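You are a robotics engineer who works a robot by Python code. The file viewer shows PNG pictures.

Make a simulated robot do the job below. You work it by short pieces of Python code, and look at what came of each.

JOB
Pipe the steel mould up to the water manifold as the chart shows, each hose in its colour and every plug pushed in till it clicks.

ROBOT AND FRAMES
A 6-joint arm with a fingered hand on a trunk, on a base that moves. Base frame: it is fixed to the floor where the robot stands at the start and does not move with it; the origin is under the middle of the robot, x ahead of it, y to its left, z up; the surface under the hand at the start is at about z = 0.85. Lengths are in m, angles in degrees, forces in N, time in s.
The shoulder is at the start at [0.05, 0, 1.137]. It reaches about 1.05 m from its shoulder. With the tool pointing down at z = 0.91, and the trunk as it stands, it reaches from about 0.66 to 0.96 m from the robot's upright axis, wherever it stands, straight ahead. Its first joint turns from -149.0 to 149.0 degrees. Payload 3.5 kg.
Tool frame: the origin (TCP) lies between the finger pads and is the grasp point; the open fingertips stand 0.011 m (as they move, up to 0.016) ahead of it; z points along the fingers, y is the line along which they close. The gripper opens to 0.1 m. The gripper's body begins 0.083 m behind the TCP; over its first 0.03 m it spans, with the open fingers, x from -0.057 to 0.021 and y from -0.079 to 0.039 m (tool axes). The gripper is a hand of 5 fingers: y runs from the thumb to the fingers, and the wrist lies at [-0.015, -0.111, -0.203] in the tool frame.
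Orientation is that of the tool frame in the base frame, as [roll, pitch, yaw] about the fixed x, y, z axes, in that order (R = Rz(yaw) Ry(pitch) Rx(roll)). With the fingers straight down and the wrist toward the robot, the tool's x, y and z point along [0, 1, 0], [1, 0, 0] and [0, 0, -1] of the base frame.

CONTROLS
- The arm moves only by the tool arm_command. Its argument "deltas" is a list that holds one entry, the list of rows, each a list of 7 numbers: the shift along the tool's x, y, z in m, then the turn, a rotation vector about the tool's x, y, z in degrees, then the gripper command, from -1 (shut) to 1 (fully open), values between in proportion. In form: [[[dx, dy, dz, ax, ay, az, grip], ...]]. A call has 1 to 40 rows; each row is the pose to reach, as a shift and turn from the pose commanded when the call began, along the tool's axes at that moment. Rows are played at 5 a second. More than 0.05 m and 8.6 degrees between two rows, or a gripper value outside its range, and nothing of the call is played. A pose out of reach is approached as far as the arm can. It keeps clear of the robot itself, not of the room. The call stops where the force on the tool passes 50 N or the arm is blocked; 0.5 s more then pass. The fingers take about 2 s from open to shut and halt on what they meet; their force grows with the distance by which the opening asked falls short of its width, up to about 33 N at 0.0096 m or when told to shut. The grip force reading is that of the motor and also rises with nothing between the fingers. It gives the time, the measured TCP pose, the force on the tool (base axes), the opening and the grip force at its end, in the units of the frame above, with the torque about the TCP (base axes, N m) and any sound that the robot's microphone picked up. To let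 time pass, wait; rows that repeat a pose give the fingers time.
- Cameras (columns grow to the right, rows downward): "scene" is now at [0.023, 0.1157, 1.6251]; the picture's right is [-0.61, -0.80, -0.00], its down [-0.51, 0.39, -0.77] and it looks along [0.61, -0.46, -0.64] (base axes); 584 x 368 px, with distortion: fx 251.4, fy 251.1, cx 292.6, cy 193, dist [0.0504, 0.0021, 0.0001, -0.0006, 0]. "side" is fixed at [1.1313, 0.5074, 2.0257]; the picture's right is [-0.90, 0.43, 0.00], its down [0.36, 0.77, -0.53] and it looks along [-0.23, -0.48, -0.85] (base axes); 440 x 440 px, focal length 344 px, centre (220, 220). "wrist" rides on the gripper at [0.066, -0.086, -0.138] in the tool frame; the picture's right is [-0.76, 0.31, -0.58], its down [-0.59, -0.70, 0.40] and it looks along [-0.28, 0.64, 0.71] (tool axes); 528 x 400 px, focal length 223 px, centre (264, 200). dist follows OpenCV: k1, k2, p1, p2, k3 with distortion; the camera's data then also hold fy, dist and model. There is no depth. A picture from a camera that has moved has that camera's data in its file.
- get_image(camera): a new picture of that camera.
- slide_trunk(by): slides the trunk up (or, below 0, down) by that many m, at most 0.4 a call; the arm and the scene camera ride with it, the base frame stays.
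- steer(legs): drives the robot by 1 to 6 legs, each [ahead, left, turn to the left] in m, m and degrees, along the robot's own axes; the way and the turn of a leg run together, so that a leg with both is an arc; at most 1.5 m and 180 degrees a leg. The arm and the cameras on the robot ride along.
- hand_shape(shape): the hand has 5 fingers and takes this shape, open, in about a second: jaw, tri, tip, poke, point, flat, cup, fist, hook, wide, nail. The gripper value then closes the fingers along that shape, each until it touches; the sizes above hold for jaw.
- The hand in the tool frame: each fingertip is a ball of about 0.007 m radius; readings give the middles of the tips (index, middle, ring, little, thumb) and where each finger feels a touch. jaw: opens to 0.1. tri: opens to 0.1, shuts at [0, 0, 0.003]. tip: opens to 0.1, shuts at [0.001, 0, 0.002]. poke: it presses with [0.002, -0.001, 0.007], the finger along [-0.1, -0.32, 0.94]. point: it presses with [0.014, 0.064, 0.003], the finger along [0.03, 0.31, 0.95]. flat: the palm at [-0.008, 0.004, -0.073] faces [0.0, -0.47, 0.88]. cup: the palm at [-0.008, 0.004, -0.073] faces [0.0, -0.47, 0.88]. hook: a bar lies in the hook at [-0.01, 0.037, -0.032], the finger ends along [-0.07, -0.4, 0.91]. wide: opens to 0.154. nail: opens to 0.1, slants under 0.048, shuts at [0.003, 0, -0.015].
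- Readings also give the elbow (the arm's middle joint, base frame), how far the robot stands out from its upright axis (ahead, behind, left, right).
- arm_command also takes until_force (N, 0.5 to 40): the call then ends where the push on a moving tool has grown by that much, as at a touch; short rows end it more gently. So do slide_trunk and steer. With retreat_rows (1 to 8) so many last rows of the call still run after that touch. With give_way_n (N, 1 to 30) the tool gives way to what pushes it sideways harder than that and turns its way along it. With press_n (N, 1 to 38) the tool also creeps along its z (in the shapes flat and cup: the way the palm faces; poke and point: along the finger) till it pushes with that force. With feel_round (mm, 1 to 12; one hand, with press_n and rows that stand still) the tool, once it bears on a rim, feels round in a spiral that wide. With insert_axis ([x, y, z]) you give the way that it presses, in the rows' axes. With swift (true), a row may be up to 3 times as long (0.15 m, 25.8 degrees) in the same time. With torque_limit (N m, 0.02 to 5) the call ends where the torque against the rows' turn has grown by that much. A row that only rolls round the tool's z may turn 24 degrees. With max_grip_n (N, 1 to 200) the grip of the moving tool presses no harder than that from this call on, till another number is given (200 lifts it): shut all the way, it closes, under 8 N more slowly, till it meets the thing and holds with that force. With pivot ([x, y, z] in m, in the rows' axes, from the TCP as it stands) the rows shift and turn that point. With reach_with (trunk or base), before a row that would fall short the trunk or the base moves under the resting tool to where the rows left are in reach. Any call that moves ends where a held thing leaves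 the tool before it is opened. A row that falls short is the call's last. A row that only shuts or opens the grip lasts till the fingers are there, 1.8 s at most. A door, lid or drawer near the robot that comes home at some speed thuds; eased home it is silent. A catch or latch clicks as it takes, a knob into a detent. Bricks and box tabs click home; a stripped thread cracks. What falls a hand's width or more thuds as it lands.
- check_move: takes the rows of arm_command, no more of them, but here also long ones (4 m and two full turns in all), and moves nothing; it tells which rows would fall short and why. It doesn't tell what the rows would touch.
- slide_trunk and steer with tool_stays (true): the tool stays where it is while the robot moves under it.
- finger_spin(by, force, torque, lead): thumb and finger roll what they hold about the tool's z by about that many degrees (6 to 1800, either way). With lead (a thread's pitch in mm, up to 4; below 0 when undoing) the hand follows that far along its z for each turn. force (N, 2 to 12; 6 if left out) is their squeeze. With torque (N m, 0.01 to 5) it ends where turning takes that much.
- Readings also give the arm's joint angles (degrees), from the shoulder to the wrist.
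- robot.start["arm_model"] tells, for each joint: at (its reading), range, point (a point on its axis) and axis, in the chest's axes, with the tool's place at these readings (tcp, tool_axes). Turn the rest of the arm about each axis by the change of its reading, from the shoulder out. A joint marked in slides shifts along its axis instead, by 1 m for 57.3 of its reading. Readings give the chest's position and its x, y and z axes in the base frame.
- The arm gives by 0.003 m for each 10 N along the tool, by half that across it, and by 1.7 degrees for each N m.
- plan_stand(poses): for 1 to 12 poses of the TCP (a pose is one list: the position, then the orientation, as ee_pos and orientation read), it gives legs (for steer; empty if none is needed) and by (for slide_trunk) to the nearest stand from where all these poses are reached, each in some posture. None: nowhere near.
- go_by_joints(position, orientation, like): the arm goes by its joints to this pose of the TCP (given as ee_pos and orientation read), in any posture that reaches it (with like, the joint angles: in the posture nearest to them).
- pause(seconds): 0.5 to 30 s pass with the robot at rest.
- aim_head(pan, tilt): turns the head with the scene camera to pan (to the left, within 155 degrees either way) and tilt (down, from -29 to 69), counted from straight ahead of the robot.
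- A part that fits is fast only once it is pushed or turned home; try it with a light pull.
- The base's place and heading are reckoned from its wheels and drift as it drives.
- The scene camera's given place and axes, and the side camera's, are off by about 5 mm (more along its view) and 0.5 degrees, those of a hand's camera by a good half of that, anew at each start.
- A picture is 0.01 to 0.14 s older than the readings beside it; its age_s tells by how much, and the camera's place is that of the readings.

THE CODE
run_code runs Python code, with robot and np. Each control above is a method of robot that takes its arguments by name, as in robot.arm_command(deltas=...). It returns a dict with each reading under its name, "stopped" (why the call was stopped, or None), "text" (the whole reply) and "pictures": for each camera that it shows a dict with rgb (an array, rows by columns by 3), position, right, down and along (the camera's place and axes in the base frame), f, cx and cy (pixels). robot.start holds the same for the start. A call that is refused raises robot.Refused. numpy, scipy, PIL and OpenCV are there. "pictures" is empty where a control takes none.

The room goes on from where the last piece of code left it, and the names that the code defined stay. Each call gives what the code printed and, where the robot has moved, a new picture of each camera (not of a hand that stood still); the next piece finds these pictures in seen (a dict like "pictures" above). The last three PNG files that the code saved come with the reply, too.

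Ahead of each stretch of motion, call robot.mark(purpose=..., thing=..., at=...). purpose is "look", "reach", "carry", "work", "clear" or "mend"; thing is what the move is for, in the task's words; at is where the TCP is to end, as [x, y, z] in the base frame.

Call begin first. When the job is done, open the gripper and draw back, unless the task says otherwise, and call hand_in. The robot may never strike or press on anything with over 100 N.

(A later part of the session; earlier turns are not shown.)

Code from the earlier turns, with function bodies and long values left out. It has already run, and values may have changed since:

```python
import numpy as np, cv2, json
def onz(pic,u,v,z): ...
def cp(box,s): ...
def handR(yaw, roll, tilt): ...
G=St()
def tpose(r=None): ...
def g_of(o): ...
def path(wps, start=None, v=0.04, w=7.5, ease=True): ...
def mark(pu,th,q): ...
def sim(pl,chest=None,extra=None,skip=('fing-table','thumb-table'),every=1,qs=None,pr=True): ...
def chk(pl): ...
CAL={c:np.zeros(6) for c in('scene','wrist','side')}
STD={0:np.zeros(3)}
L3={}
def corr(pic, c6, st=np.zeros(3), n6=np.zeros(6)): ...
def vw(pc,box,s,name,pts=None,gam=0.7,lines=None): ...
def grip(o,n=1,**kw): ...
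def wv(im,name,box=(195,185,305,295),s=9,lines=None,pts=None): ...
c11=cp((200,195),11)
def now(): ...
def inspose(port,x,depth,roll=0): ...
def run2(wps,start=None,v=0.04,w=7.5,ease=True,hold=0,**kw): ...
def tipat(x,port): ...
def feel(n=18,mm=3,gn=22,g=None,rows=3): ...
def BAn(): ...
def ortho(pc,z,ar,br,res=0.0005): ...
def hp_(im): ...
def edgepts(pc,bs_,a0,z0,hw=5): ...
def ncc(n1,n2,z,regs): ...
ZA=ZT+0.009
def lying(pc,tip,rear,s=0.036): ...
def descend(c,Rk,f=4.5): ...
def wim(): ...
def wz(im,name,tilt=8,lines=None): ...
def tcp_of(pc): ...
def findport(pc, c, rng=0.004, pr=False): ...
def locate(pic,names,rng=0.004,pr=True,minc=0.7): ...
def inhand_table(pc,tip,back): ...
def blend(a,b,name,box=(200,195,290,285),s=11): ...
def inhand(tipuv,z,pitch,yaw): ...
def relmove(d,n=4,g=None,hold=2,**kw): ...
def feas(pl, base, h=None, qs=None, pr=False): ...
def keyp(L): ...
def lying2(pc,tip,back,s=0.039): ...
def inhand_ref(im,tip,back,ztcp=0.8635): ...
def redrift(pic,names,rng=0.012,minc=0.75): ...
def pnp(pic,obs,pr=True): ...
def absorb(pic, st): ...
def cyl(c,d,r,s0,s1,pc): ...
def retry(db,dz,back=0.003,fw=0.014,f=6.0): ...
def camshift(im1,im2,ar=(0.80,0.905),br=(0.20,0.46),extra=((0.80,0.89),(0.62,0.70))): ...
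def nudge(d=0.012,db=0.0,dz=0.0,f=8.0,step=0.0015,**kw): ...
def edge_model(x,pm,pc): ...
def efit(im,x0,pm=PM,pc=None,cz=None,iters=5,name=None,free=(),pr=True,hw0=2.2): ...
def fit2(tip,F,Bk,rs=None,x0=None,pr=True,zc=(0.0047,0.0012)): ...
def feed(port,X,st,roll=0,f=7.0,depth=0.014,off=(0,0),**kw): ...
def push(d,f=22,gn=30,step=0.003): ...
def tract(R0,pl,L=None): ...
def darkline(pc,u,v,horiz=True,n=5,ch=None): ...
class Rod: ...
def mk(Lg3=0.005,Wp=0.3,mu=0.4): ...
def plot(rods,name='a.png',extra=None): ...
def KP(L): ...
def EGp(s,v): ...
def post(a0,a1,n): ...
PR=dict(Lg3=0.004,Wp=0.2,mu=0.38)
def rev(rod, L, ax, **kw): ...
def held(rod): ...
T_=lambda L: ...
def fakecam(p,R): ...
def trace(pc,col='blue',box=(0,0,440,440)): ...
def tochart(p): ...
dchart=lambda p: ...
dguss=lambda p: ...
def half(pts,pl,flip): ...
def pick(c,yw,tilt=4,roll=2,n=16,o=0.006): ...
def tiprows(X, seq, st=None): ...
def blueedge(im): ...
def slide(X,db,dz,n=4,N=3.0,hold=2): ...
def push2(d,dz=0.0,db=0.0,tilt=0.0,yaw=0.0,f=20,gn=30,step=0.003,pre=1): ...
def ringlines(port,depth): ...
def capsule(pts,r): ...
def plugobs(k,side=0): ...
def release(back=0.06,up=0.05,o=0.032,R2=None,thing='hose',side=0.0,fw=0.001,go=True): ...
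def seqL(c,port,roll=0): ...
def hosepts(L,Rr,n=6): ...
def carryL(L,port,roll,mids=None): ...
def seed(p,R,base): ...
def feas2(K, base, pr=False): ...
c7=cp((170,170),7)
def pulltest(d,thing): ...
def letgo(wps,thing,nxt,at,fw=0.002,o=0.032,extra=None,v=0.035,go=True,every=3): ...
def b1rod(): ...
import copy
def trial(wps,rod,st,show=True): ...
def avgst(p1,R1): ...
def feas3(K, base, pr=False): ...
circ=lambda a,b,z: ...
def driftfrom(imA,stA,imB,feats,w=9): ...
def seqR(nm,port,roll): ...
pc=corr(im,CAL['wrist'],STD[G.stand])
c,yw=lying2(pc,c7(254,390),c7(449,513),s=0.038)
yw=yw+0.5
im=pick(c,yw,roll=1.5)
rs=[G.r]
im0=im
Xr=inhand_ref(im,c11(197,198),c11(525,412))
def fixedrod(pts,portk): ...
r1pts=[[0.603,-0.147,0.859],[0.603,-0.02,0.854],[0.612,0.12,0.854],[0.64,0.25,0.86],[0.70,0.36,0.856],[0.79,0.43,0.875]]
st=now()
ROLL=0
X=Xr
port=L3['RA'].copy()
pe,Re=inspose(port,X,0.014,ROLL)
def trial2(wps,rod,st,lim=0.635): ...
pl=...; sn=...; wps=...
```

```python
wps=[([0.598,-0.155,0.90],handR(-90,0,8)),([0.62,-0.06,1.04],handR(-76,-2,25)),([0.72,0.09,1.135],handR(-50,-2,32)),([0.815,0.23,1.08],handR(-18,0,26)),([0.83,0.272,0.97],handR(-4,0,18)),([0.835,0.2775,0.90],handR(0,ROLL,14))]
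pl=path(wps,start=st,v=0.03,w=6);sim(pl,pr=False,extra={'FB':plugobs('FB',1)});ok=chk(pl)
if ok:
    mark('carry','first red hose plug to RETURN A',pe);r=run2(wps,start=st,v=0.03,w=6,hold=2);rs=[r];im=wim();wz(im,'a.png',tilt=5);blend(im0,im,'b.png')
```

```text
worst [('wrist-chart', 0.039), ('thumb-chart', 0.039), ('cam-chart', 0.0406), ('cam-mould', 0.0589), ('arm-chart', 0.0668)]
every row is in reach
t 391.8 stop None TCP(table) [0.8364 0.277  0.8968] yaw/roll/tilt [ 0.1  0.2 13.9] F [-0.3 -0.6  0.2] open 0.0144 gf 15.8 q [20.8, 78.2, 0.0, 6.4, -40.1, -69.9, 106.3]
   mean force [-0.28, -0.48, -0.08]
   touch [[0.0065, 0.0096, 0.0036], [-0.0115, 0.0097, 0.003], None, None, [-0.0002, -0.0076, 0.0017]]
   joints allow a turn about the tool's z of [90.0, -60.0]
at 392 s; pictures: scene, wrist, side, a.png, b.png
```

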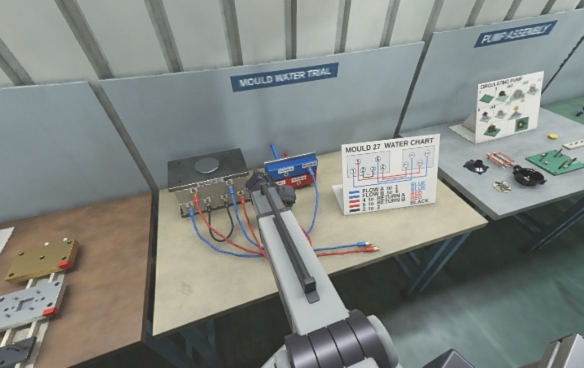

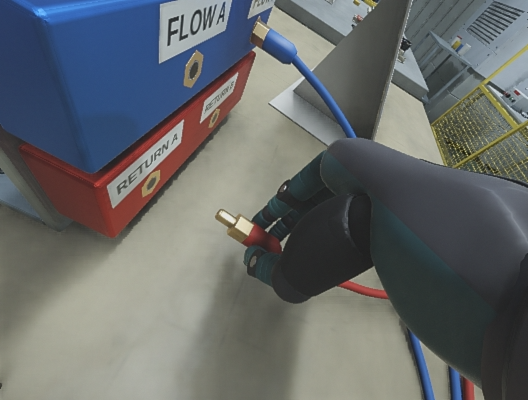

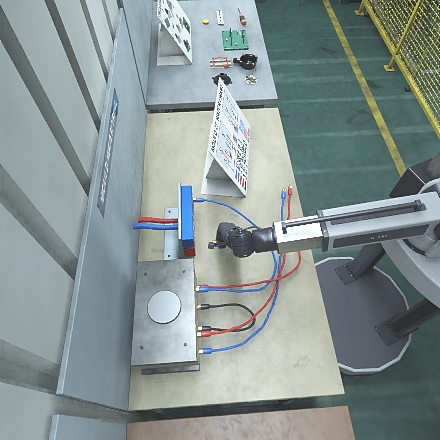

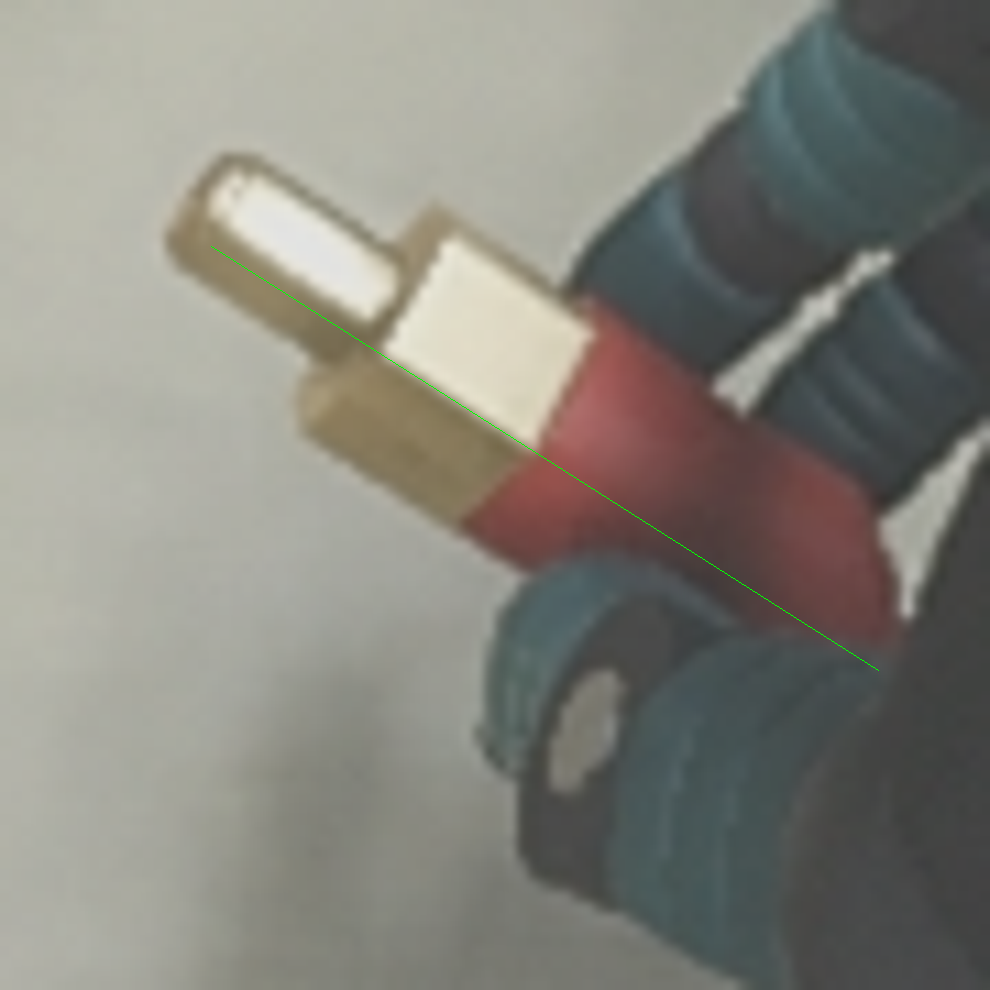

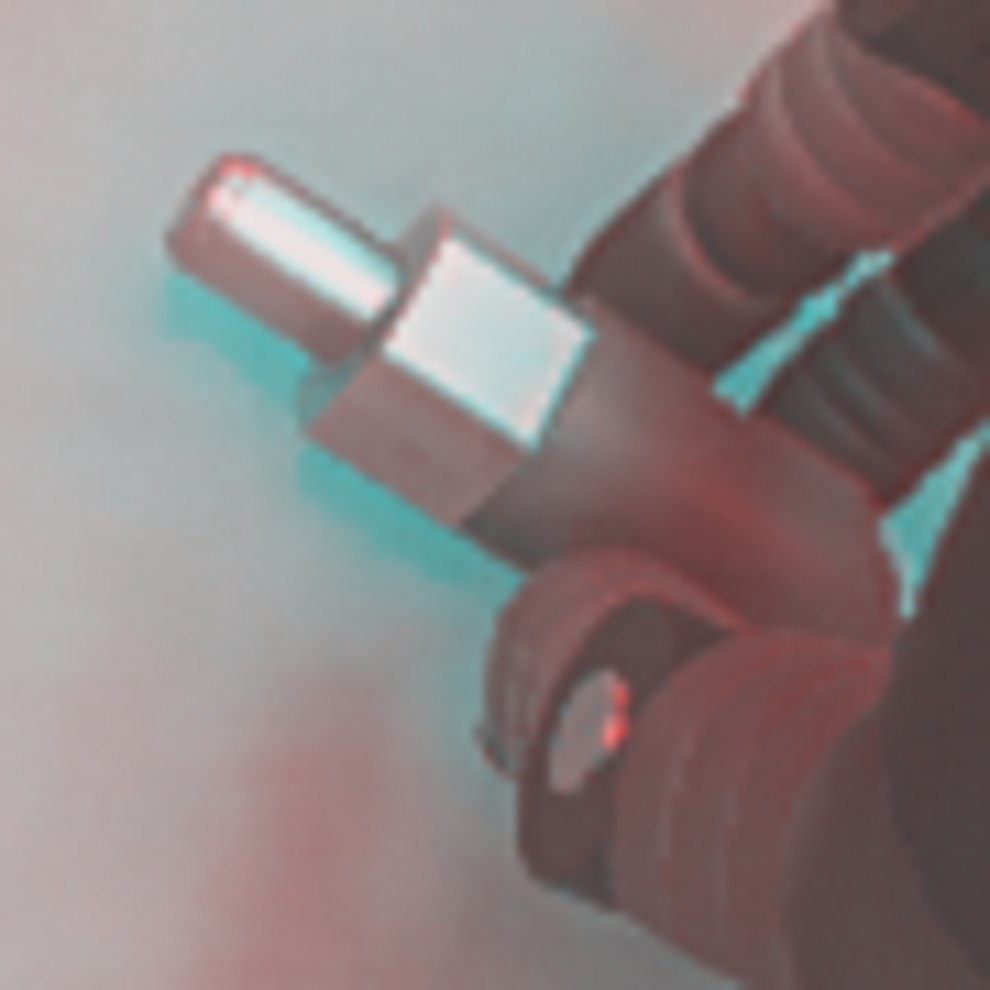

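```python
x=fit2(np.array(c11(197,195)),T_([(436,202),(448,237),(384,348),(298,425)]),T_([(595,334),(535,450),(458,526)]),rs,zc=(0.0040,0.0010))
pc=locate(im,['RA','RB','FA'],rng=0.006,minc=0.6);print(tcp_of(pc)[0],now()[0],tpose()[0])
cv=vw(pc,(125,15,305,205),5,'a.png',{k:L3[k] for k in('RA','RB','FA')},lines=ringlines(L3['FB'],0.0135)[:2]);print(L3['FB'],L3.get('FB_img'))
```

```text
tip [0.0384 0.0015 0.0056] pitch,yaw,roll [  3.2   0.5 -11.1] centre [0.0012 0.0034] cost 12.6 sig [0.0008 1.149  0.7557]
port [0.925 0.276 0.895] shift [-1.84 -1.09] ncc 0.98
port [0.925 0.177 0.895] shift [-1.3  -1.62] ncc 0.97
port [0.925 0.237 0.966] shift [-2.53 -1.68] ncc 0.88
pnp shift mm [1.3 0.5 0.3] deg [-0.16 -0.02  0.05] res [-0.2 -0.3 -0.2  1.1  0.3 -0.4]
[0.835  0.2773 0.8976] [0.8365 0.2771 0.8978] [0.8364 0.277  0.8968]
[0.9253 0.1268 0.966 ] [0.9253 0.1268 0.966 ]
at 392 s; pictures: a.png
```

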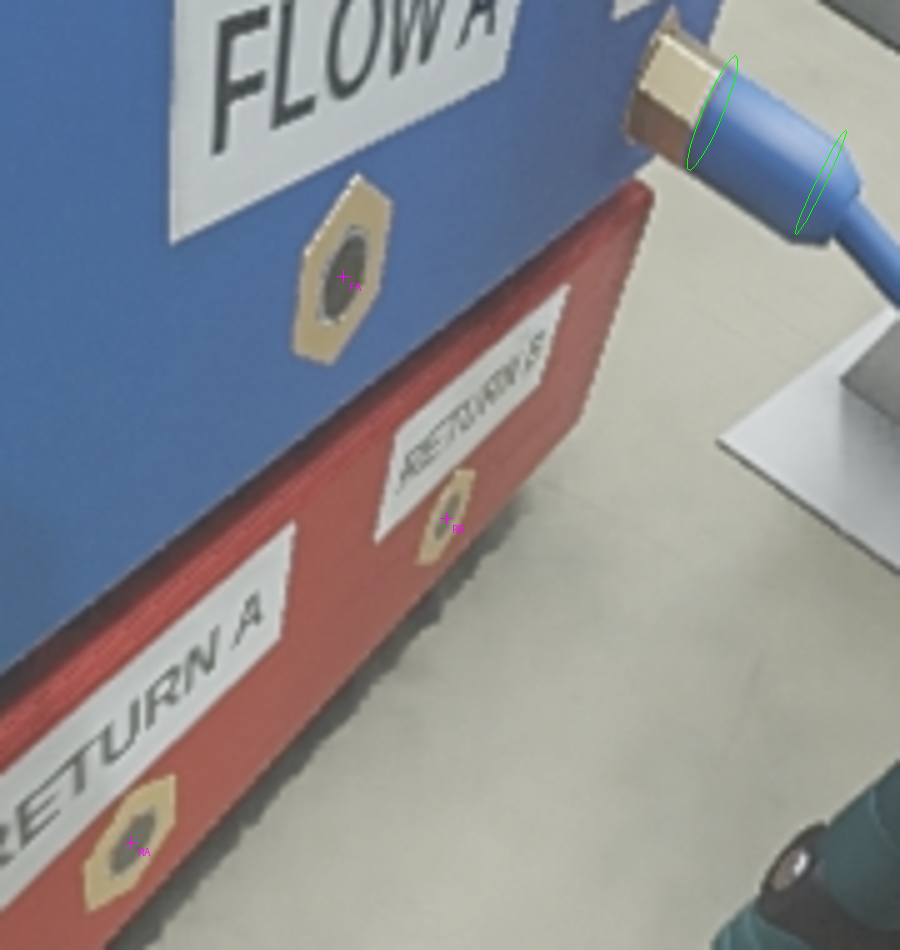

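```python
X=inhand(c11(197,195),0.0055,2.2,-0.8)
dcam=tcp_of(pc)[0]-now()[0];ray_=L3['RA']-pc['position'];ray_/=np.linalg.norm(ray_);port=L3['RA']-dcam+0.0016*ray_;print(ray_,port)
p1,R1=inspose(port,X,-0.011,ROLL);st=now()
pe,Re=inspose(port+dcam,X,0.015,ROLL);full=path([(p1,R1),(pe,Re)],start=st,v=0.012,w=4);sim(full,pr=False);chk(full+[(pe+[0.011,0,0],Re,G.grip)])
im1=im
r=run2([(p1,R1)],start=st,v=0.012,w=4,hold=2);rs=[r];tipat(X,port);im=wim();blend(im1,im,'b.png');wz(im,'a.png',tilt=5)
```

```text
in hand [ 0.0384  0.0015  0.0055  2.2    -0.8     0.    ]
[ 0.333  -0.4797 -0.8118] [0.9273 0.2754 0.8942]
worst [('palm-manif', 0.0029), ('thumb-manif', 0.0035), ('fing-manif', 0.007), ('cam-mould', 0.0192), ('wrist-manif', 0.0217)]
every row is in reach
t 393.5 stop None TCP(table) [0.8762 0.2764 0.8988] yaw/roll/tilt [-0.8 -0.2  2.4] F [-0.  -0.4 -0.1] open 0.0144 gf 15.7 q [20.8, 80.5, 0.0, 10.9, -37.4, -81.2, 98.0]
   mean force [0.08, -0.03, -0.49]
   touch [[0.007, 0.0096, 0.0025], [-0.0105, 0.0096, 0.0027], None, None, [0.0006, -0.0074, 0.0024]]
   joints allow a turn about the tool's z of [70.0, -240.0]
tip-port (mm) [-13.2   0.9   0.3] axis [1.    0.001 0.004]
at 394 s; pictures: scene, wrist, side, b.png, a.png
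```

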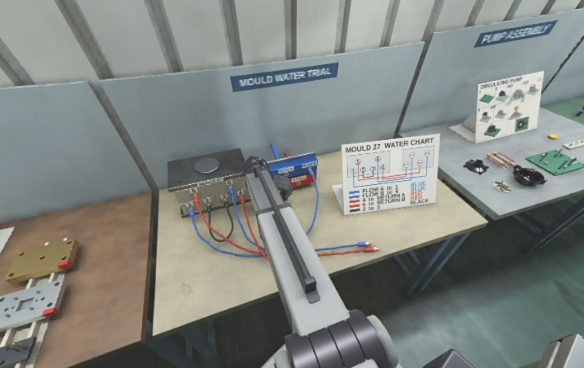

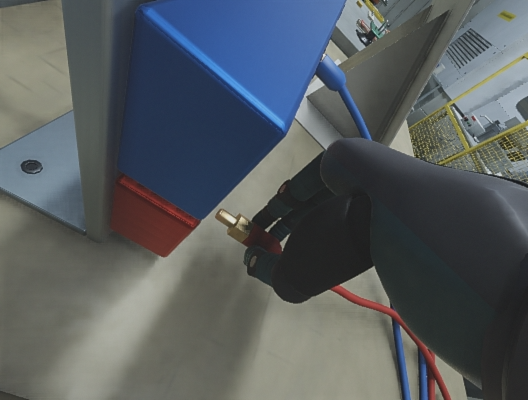

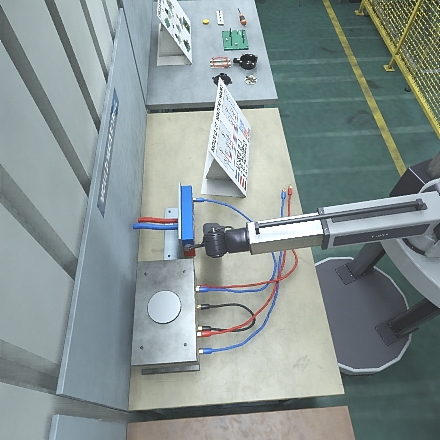

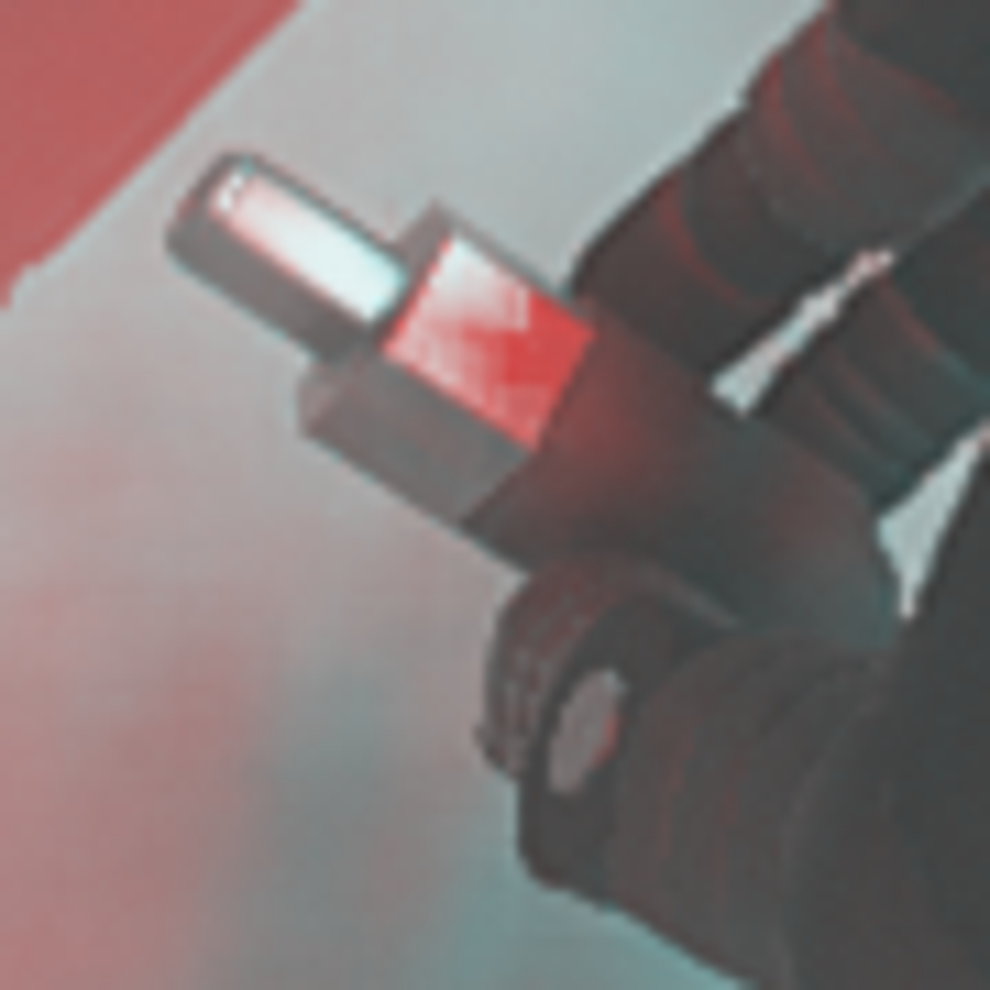

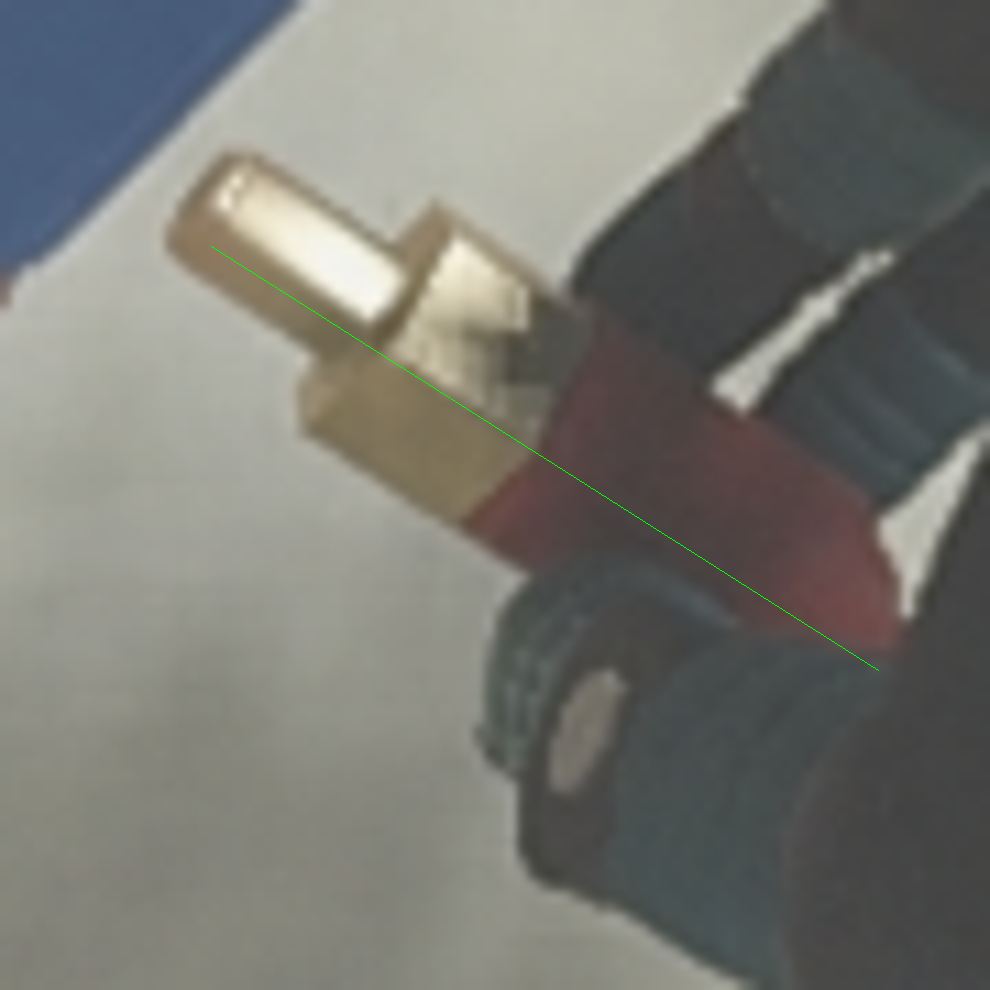

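```python
X[3]=3.0
mark('work','first red hose plug into RETURN A',inspose(port,X,0.014,ROLL)[0])
im1=im;r=feed(port,X,avgst(p1,R1),roll=ROLL,f=5.0,depth=0.012);im=wim();blend(im1,im,'b.png')
```

```text
t 395.7 stop stopped in row 8: the force on the tool changed by as much as was asked; the commanded pose now lies on the row's line, as far along as the tool got TCP(table) [0.8932 0.2782 0.8991] yaw/roll/tilt [-0.7 -0.   3. ] F [ 1.5 -0.6  0.1] open 0.0143 gf 15.8 q [20.7, 80.7, 0.0, 11.7, -37.6, -80.9, 98.2]
   touch [[0.0067, 0.0104, 0.0029], [-0.0114, 0.0102, 0.0036], None, None, [0.0014, -0.0084, 0.0021]]
   joints allow a turn about the tool's z of [80.0, -240.0]
   stopped in row 8 the force on the tool changed by as much as was asked; the commanded pose now lies on the row's line, as far along as the tool got
rows 9
tip-port (mm) [ 5.   0.2 -0.1] axis [ 1.     0.004 -0.001]
at 396 s; pictures: scene, wrist, side, b.png
```

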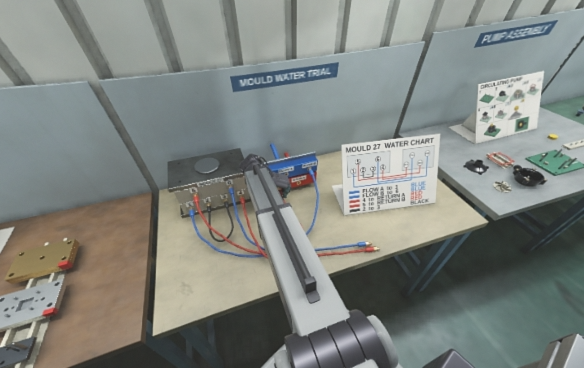

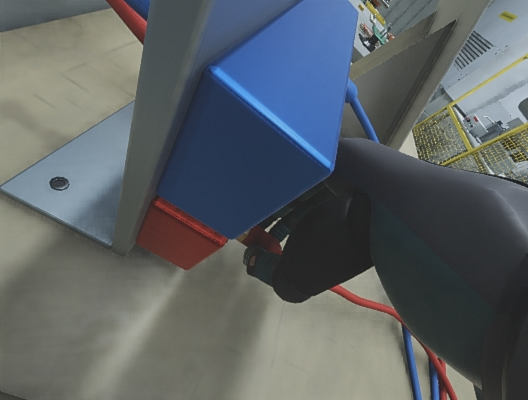

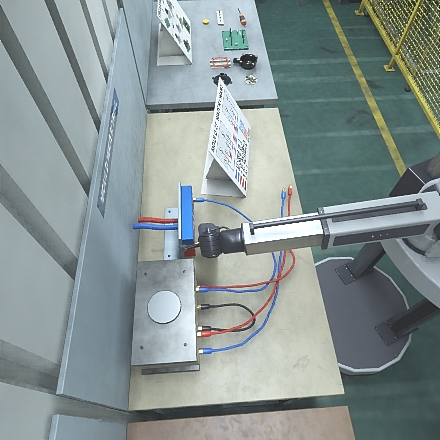

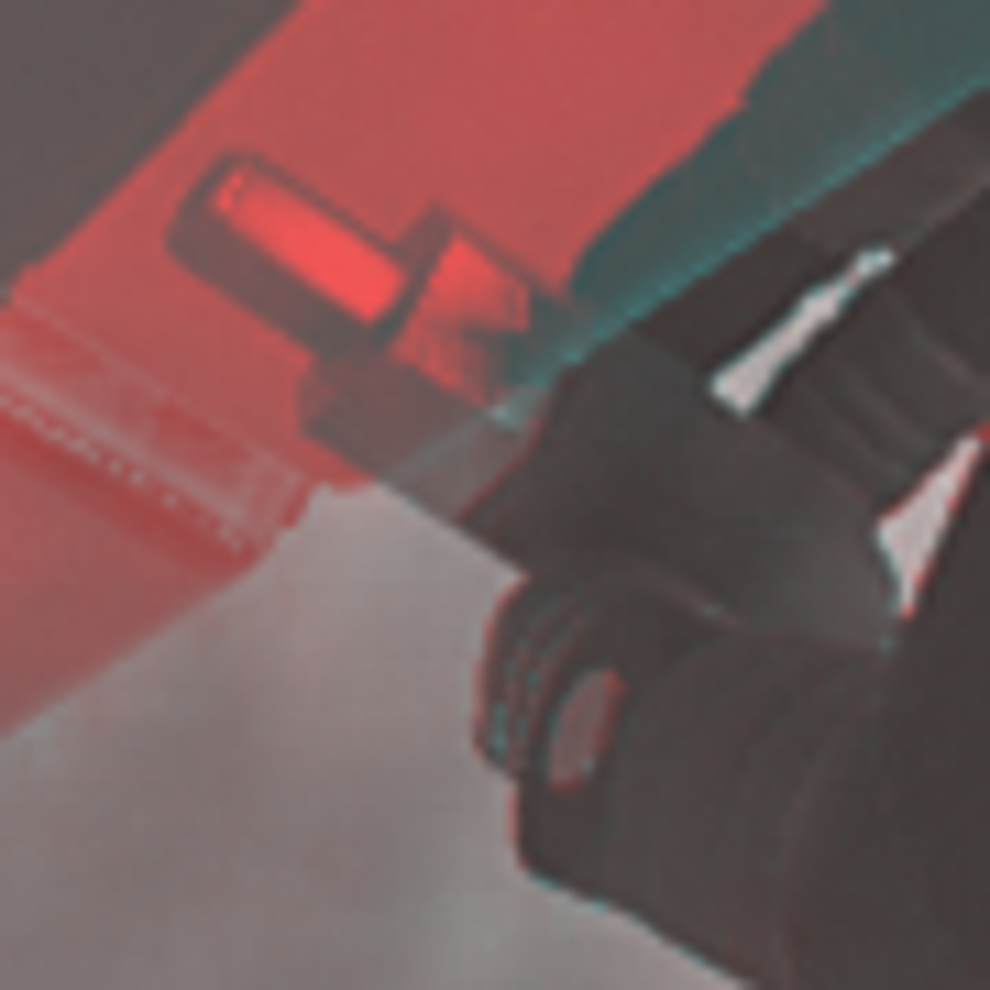

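```python
G.grip=g_of(0.001)
r=push2(0.018,0.0,0.0,f=28,step=0.0022,pre=2)
if 'snap' in r['text']:
    F=-(np.array(r['force'])@G.RT)[0];r=pulltest(0.0004*F+0.0047,'first red hose plug at RETURN A')
```

```text
t 398.2 stop None TCP(table) [0.9038 0.2775 0.8984] yaw/roll/tilt [-1.1  0.1  2.5] F [-22.5  -2.   -1.6] open 0.0089 gf 30.1 q [20.7, 80.8, 0.0, 12.6, -37.6, -81.7, 98.1]
   touch [[0.0064, 0.0098, 0.003], [-0.0097, 0.0105, 0.004], None, None, [-0.0009, -0.0069, 0.0014]]
   joints allow a turn about the tool's z of [70.0, -220.0]
   heard snap
tip-port (mm) [13.8 -0.6 -0.1] axis [ 1.    -0.005 -0.01 ]
t 399.7 stop None TCP(table) [0.9002 0.2771 0.8998] yaw/roll/tilt [-0.4 -0.   3.1] F [7.4 0.8 0.4] open 0.01 gf 30.1 q [20.8, 80.8, 0.0, 12.0, -37.6, -80.7, 98.0]
   mean force [6.68, -1.53, 0.37]
   touch [[0.007, 0.0097, 0.0035], [-0.0117, 0.0088, 0.004], None, None, [0.0014, -0.0089, 0.0024]]
   joints allow a turn about the tool's z of [80.0, -230.0]
mean F [6.8 1.  0.4]
tip-port (mm) [11.5  0.4  1.1] axis [1.    0.007 0.002]
at 400 s; pictures: scene, wrist, side
```

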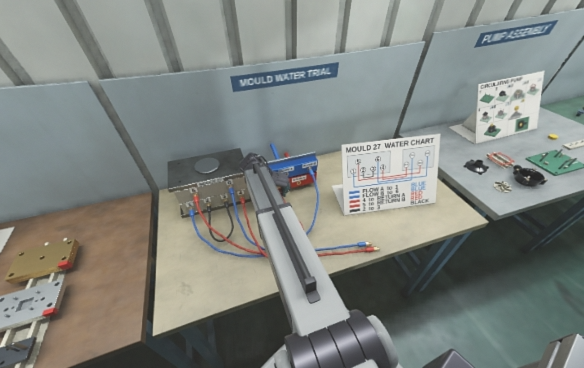

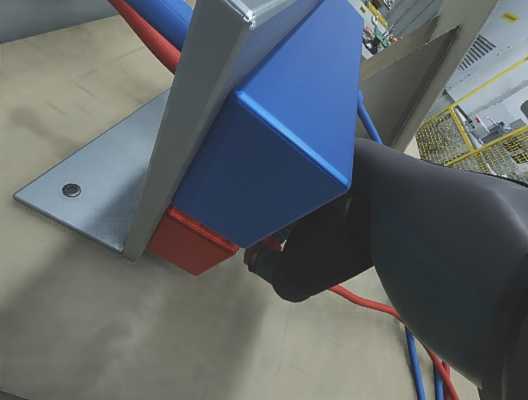

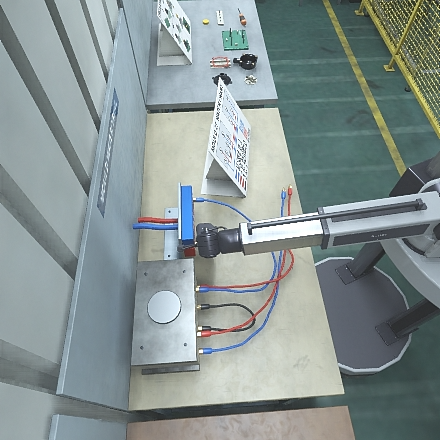

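```python
wps=[([0.84,0.273,0.96],handR(-4,0,7)),([0.70,0.18,1.0],handR(-48,0,6)),([0.545,0.045,0.935],handR(-96,-1,4)),([0.518,0.026,0.887],handR(-102,0,4))]
r=letgo(wps,'first red hose at RETURN A','second red hose (free plug)',[0.52,0.026,0.863],extra={'FB':plugobs('FB',1)},o=0.028,every=3)
im=wim();wv(im,'a.png',box=(170,170,310,310),s=7)
```

```text
0 [0.902 0.277 0.9  ] [ 21.  81.  12. -38. -81.  98.] 0.0 [('palm-manif', 0.0039), ('thumb-manif', 0.0042)]
3 [0.894 0.277 0.906] [ 21.  81.  12. -38. -81.  98.] 0.0 [('palm-manif', 0.0124), ('thumb-manif', 0.0128)]
6 [0.854 0.275 0.946] [ 21.  84.   9. -38. -82.  99.] 0.0 [('thumb-manif', 0.0517), ('fing-manif', 0.0554)]
9 [0.829 0.267 0.967] [ 22.  86.   7. -38. -85. 102.] 0.0 [('thumb-manif', 0.0747), ('fing-manif', 0.0827)]
12 [0.761 0.223 0.993] [ 26.  88.   6. -36. -98. 114.] 0.0 [('fing-FB', 0.0679), ('thumb-FB', 0.0923)]
15 [0.692 0.174 1.   ] [  33.   89.    5.  -33. -107.  126.] 0.0 [('thumb-FB', 0.0916), ('fing-FB', 0.1091)]
18 [0.618 0.109 0.981] [  43.   87.    5.  -28. -111.  137.] 0.0 [('cam-chart', 0.1244), ('thumb-FB', 0.1327)]
21 [0.552 0.05  0.941] [  55.   83.    5.  -22. -112.  148.] 0.0 [('palm-table', 0.1428), ('thumb-chart', 0.1446)]
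24 [0.518 0.026 0.887] [  60.   78.    6.  -20. -109.  153.] 0.0 [('palm-table', 0.0897), ('wrist-chart', 0.1398)]
worst [('palm-manif', 0.0039), ('thumb-manif', 0.0042), ('fing-manif', 0.0068), ('cam-mould', 0.0215), ('wrist-manif', 0.0241)]
every row is in reach
t 401.9 stop None TCP(table) [0.8379 0.2736 0.9577] yaw/roll/tilt [-4.2  0.   6.7] F [0.2 0.1 0. ] open 0.0262 gf 0.0 q [20.9, 85.1, 0.0, 7.8, -37.6, -83.4, 100.5]
   joints allow a turn about the tool's z of [70.0, -240.0]
t 405.6 stop None TCP(table) [0.5182 0.0248 0.8895] yaw/roll/tilt [-101.8    0.2    4.1] F [ 0.2 -0.  -0.2] open 0.0262 gf 0.1 q [59.9, 78.0, 0.0, 5.6, -20.3, -109.6, 152.9]
   joints allow a turn about the tool's z of [20.0, -60.0]
at 406 s; pictures: scene, wrist, side, a.png
```

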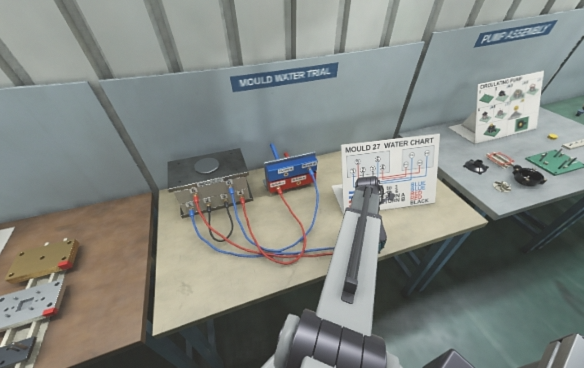

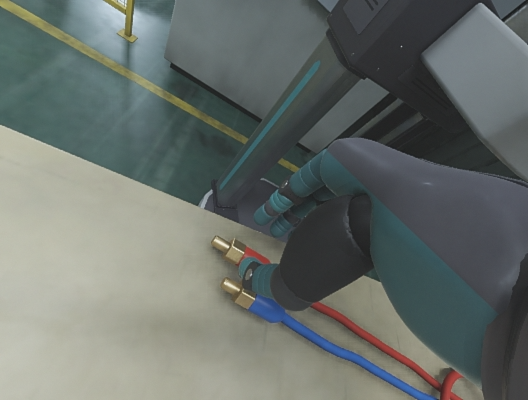

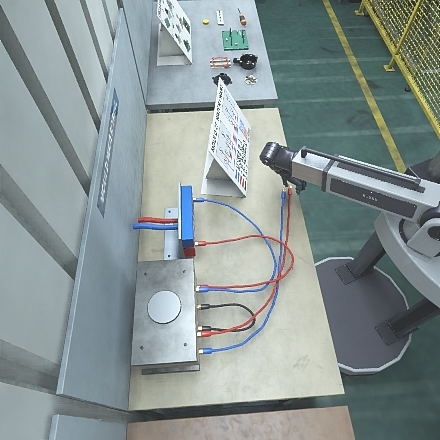

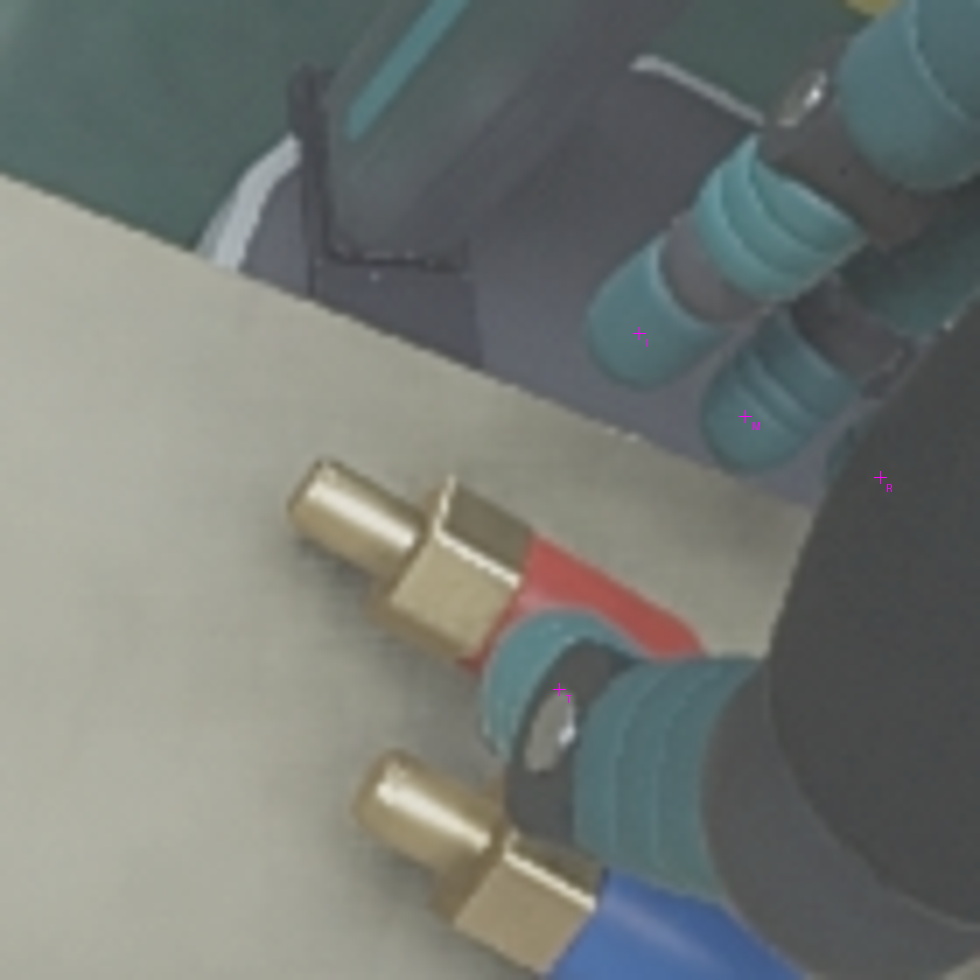

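```python
pc=corr(im,CAL['wrist'],STD[G.stand])
c,yw=lying2(pc,c7(304,484),c7(497,601),s=0.038);cb,ywb=lying2(pc,c7(371,775),c7(573,922),s=0.038)
print(onz(pc,282,317,ZA))
d=np.array([np.cos(np.radians(yw)),np.sin(np.radians(yw)),0]);n=np.array([-d[1],d[0],0]);tr=c+0.038*d;tb=onz(pc,*c7(371,775),ZA)
print('blue tip: behind',(tr-tb)@d,'beside',(tb-tr)@n, 'tips',G.r['fingertips'],now()[0])
```

```text
tip [ 0.5144 -0.0035  0.8592] len 0.0272 yaw -101.3 grip [0.5219 0.0345 0.8592]
tip [0.5432 0.013  0.8592] len 0.0287 yaw -107.7 grip [0.5552 0.0506 0.8592]
[0.5571 0.0705 0.8592]
blue tip: behind 0.021105063168891686 beside 0.025047094274773172 tips [[0.0062, 0.0206, 0.004], [-0.0111, 0.0209, 0.0048], [-0.0285, 0.0217, -0.0004], [-0.0428, 0.0238, -0.0109], [-0.0005, -0.0219, 0.0031]] [0.5161 0.0244 0.8903]
at 406 s; pictures: none, as the robot has not moved
```

```python
Rk=handR(yw+0.5,1,4);P=lambda s,l,z:[*(tr-d*s/1000+n*l/1000)[:2],z]
st=now()
wps=[(P(11,-4.2,0.878),Rk),(P(11,-4.2,0.8665),Rk),(P(23,-4.4,0.866),Rk),(P(28,2.5,0.866),Rk),(P(38,0.3,0.866),Rk)]
pl=path(wps,start=st,v=0.006,ease=False);print(len(pl));sim(pl,pr=False)
if chk(pl):
    r=run2(wps,start=st,v=0.006,ease=False,until_force=4.0);im=wim();wv(im,'a.png',box=(190,180,310,320),s=7)
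```

```text
11
worst [('palm-table', 0.069), ('wrist-table', 0.1184), ('wrist-chart', 0.1221), ('thumb-chart', 0.1327), ('cam-chart', 0.1348)]
every row is in reach
t 408.6 stop None TCP(table) [0.5243 0.0361 0.8639] yaw/roll/tilt [-101.2    0.6    3.9] F [-0.1  0.8 -0.5] open 0.0261 gf 0.0 q [58.5, 75.4, 0.0, 5.9, -19.6, -108.1, 154.5]
   joints allow a turn about the tool's z of [20.0, -60.0]
at 409 s; pictures: scene, wrist, side, a.png
```

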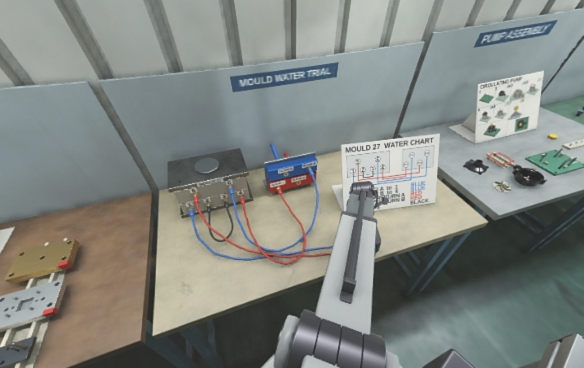

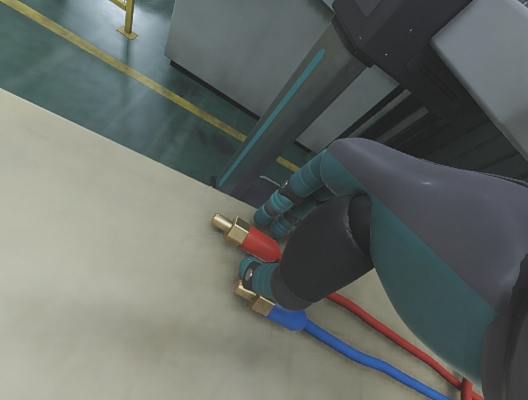

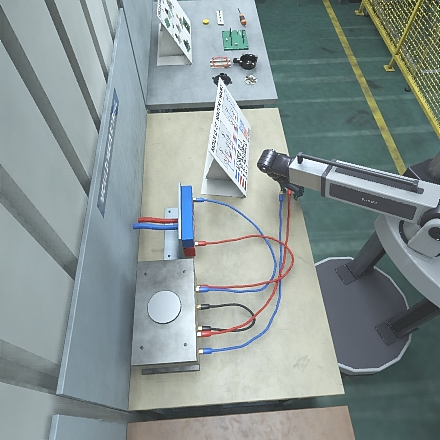

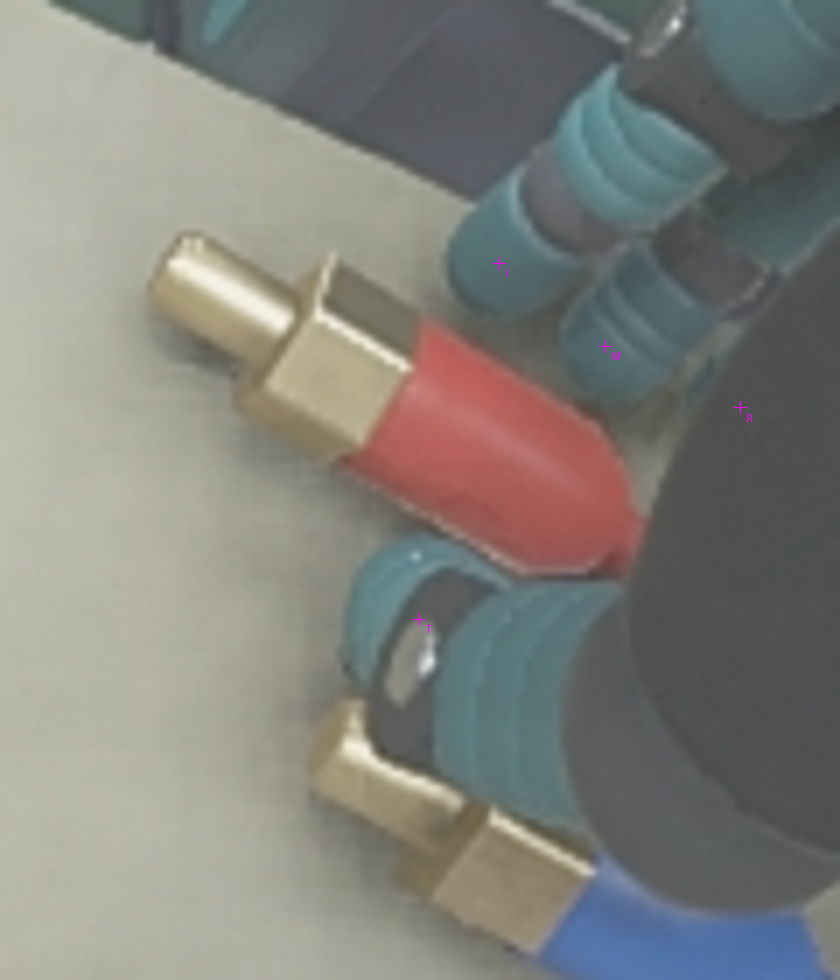

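```python
pc=corr(im,CAL['wrist'],STD[G.stand]);cc=cp((190,180),7)
c,yw2=lying2(pc,cc(168,262),cc(381,391),s=0.038);st=now();print(st[0])
Rk=handR(yw2+0.5,1.5,4)
r=run2([([c[0],c[1],0.8585],Rk)],start=st,v=0.003,w=5,ease=False,until_force=4.0)
grip(0.006,n=3,max_grip_n=16)
if G.r['gripper_force']<8: grip(0.006,n=2,max_grip_n=16)
im=wim();wz(im,'a.png',tilt=4);rs=[G.r];im0=im
```

```text
tip [ 0.5159 -0.0031  0.8592] len 0.0266 yaw -99.3 grip [0.5221 0.0348 0.8592]
[0.5217 0.0355 0.8648]
t 409.8 stop stopped in row 3: the force on the tool changed by as much as was asked; the commanded pose now lies on the row's line, as far along as the tool got TCP(table) [0.5243 0.0345 0.8627] yaw/roll/tilt [-99.7   1.4   3.9] F [1.  0.3 1.1] open 0.0267 gf 0.1 q [58.2, 75.2, 0.0, 6.0, -20.6, -108.1, 153.3]
   touch [None, None, None, None, [0.0027, -0.0236, 0.0122]]
   joints allow a turn about the tool's z of [20.0, -60.0]
   stopped in row 3 the force on the tool changed by as much as was asked; the commanded pose now lies on the row's line, as far along as the tool got
t 411.3 stop None TCP(table) [0.5238 0.0352 0.8624] yaw/roll/tilt [-99.8   1.5   3.9] F [-0.3  0.1  0.6] open 0.0145 gf 16.0 q [58.2, 75.1, 0.0, 6.0, -20.7, -108.1, 153.3]
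   mean force [0.09, -0.02, 0.83]
   touch [[0.0055, 0.0094, 0.0032], [-0.0103, 0.0104, 0.0036], None, None, [0.0007, -0.0078, 0.0026]]
   joints allow a turn about the tool's z of [20.0, -60.0]
tips [[0.006, 0.0142, 0.0021], [-0.0113, 0.0141, 0.0039], [-0.0286, 0.0083, 0.0006], [-0.0421, 0.01, -0.0111], [-0.0002, -0.0131, 0.0024]]
at 411 s; pictures: scene, wrist, side, a.png
```

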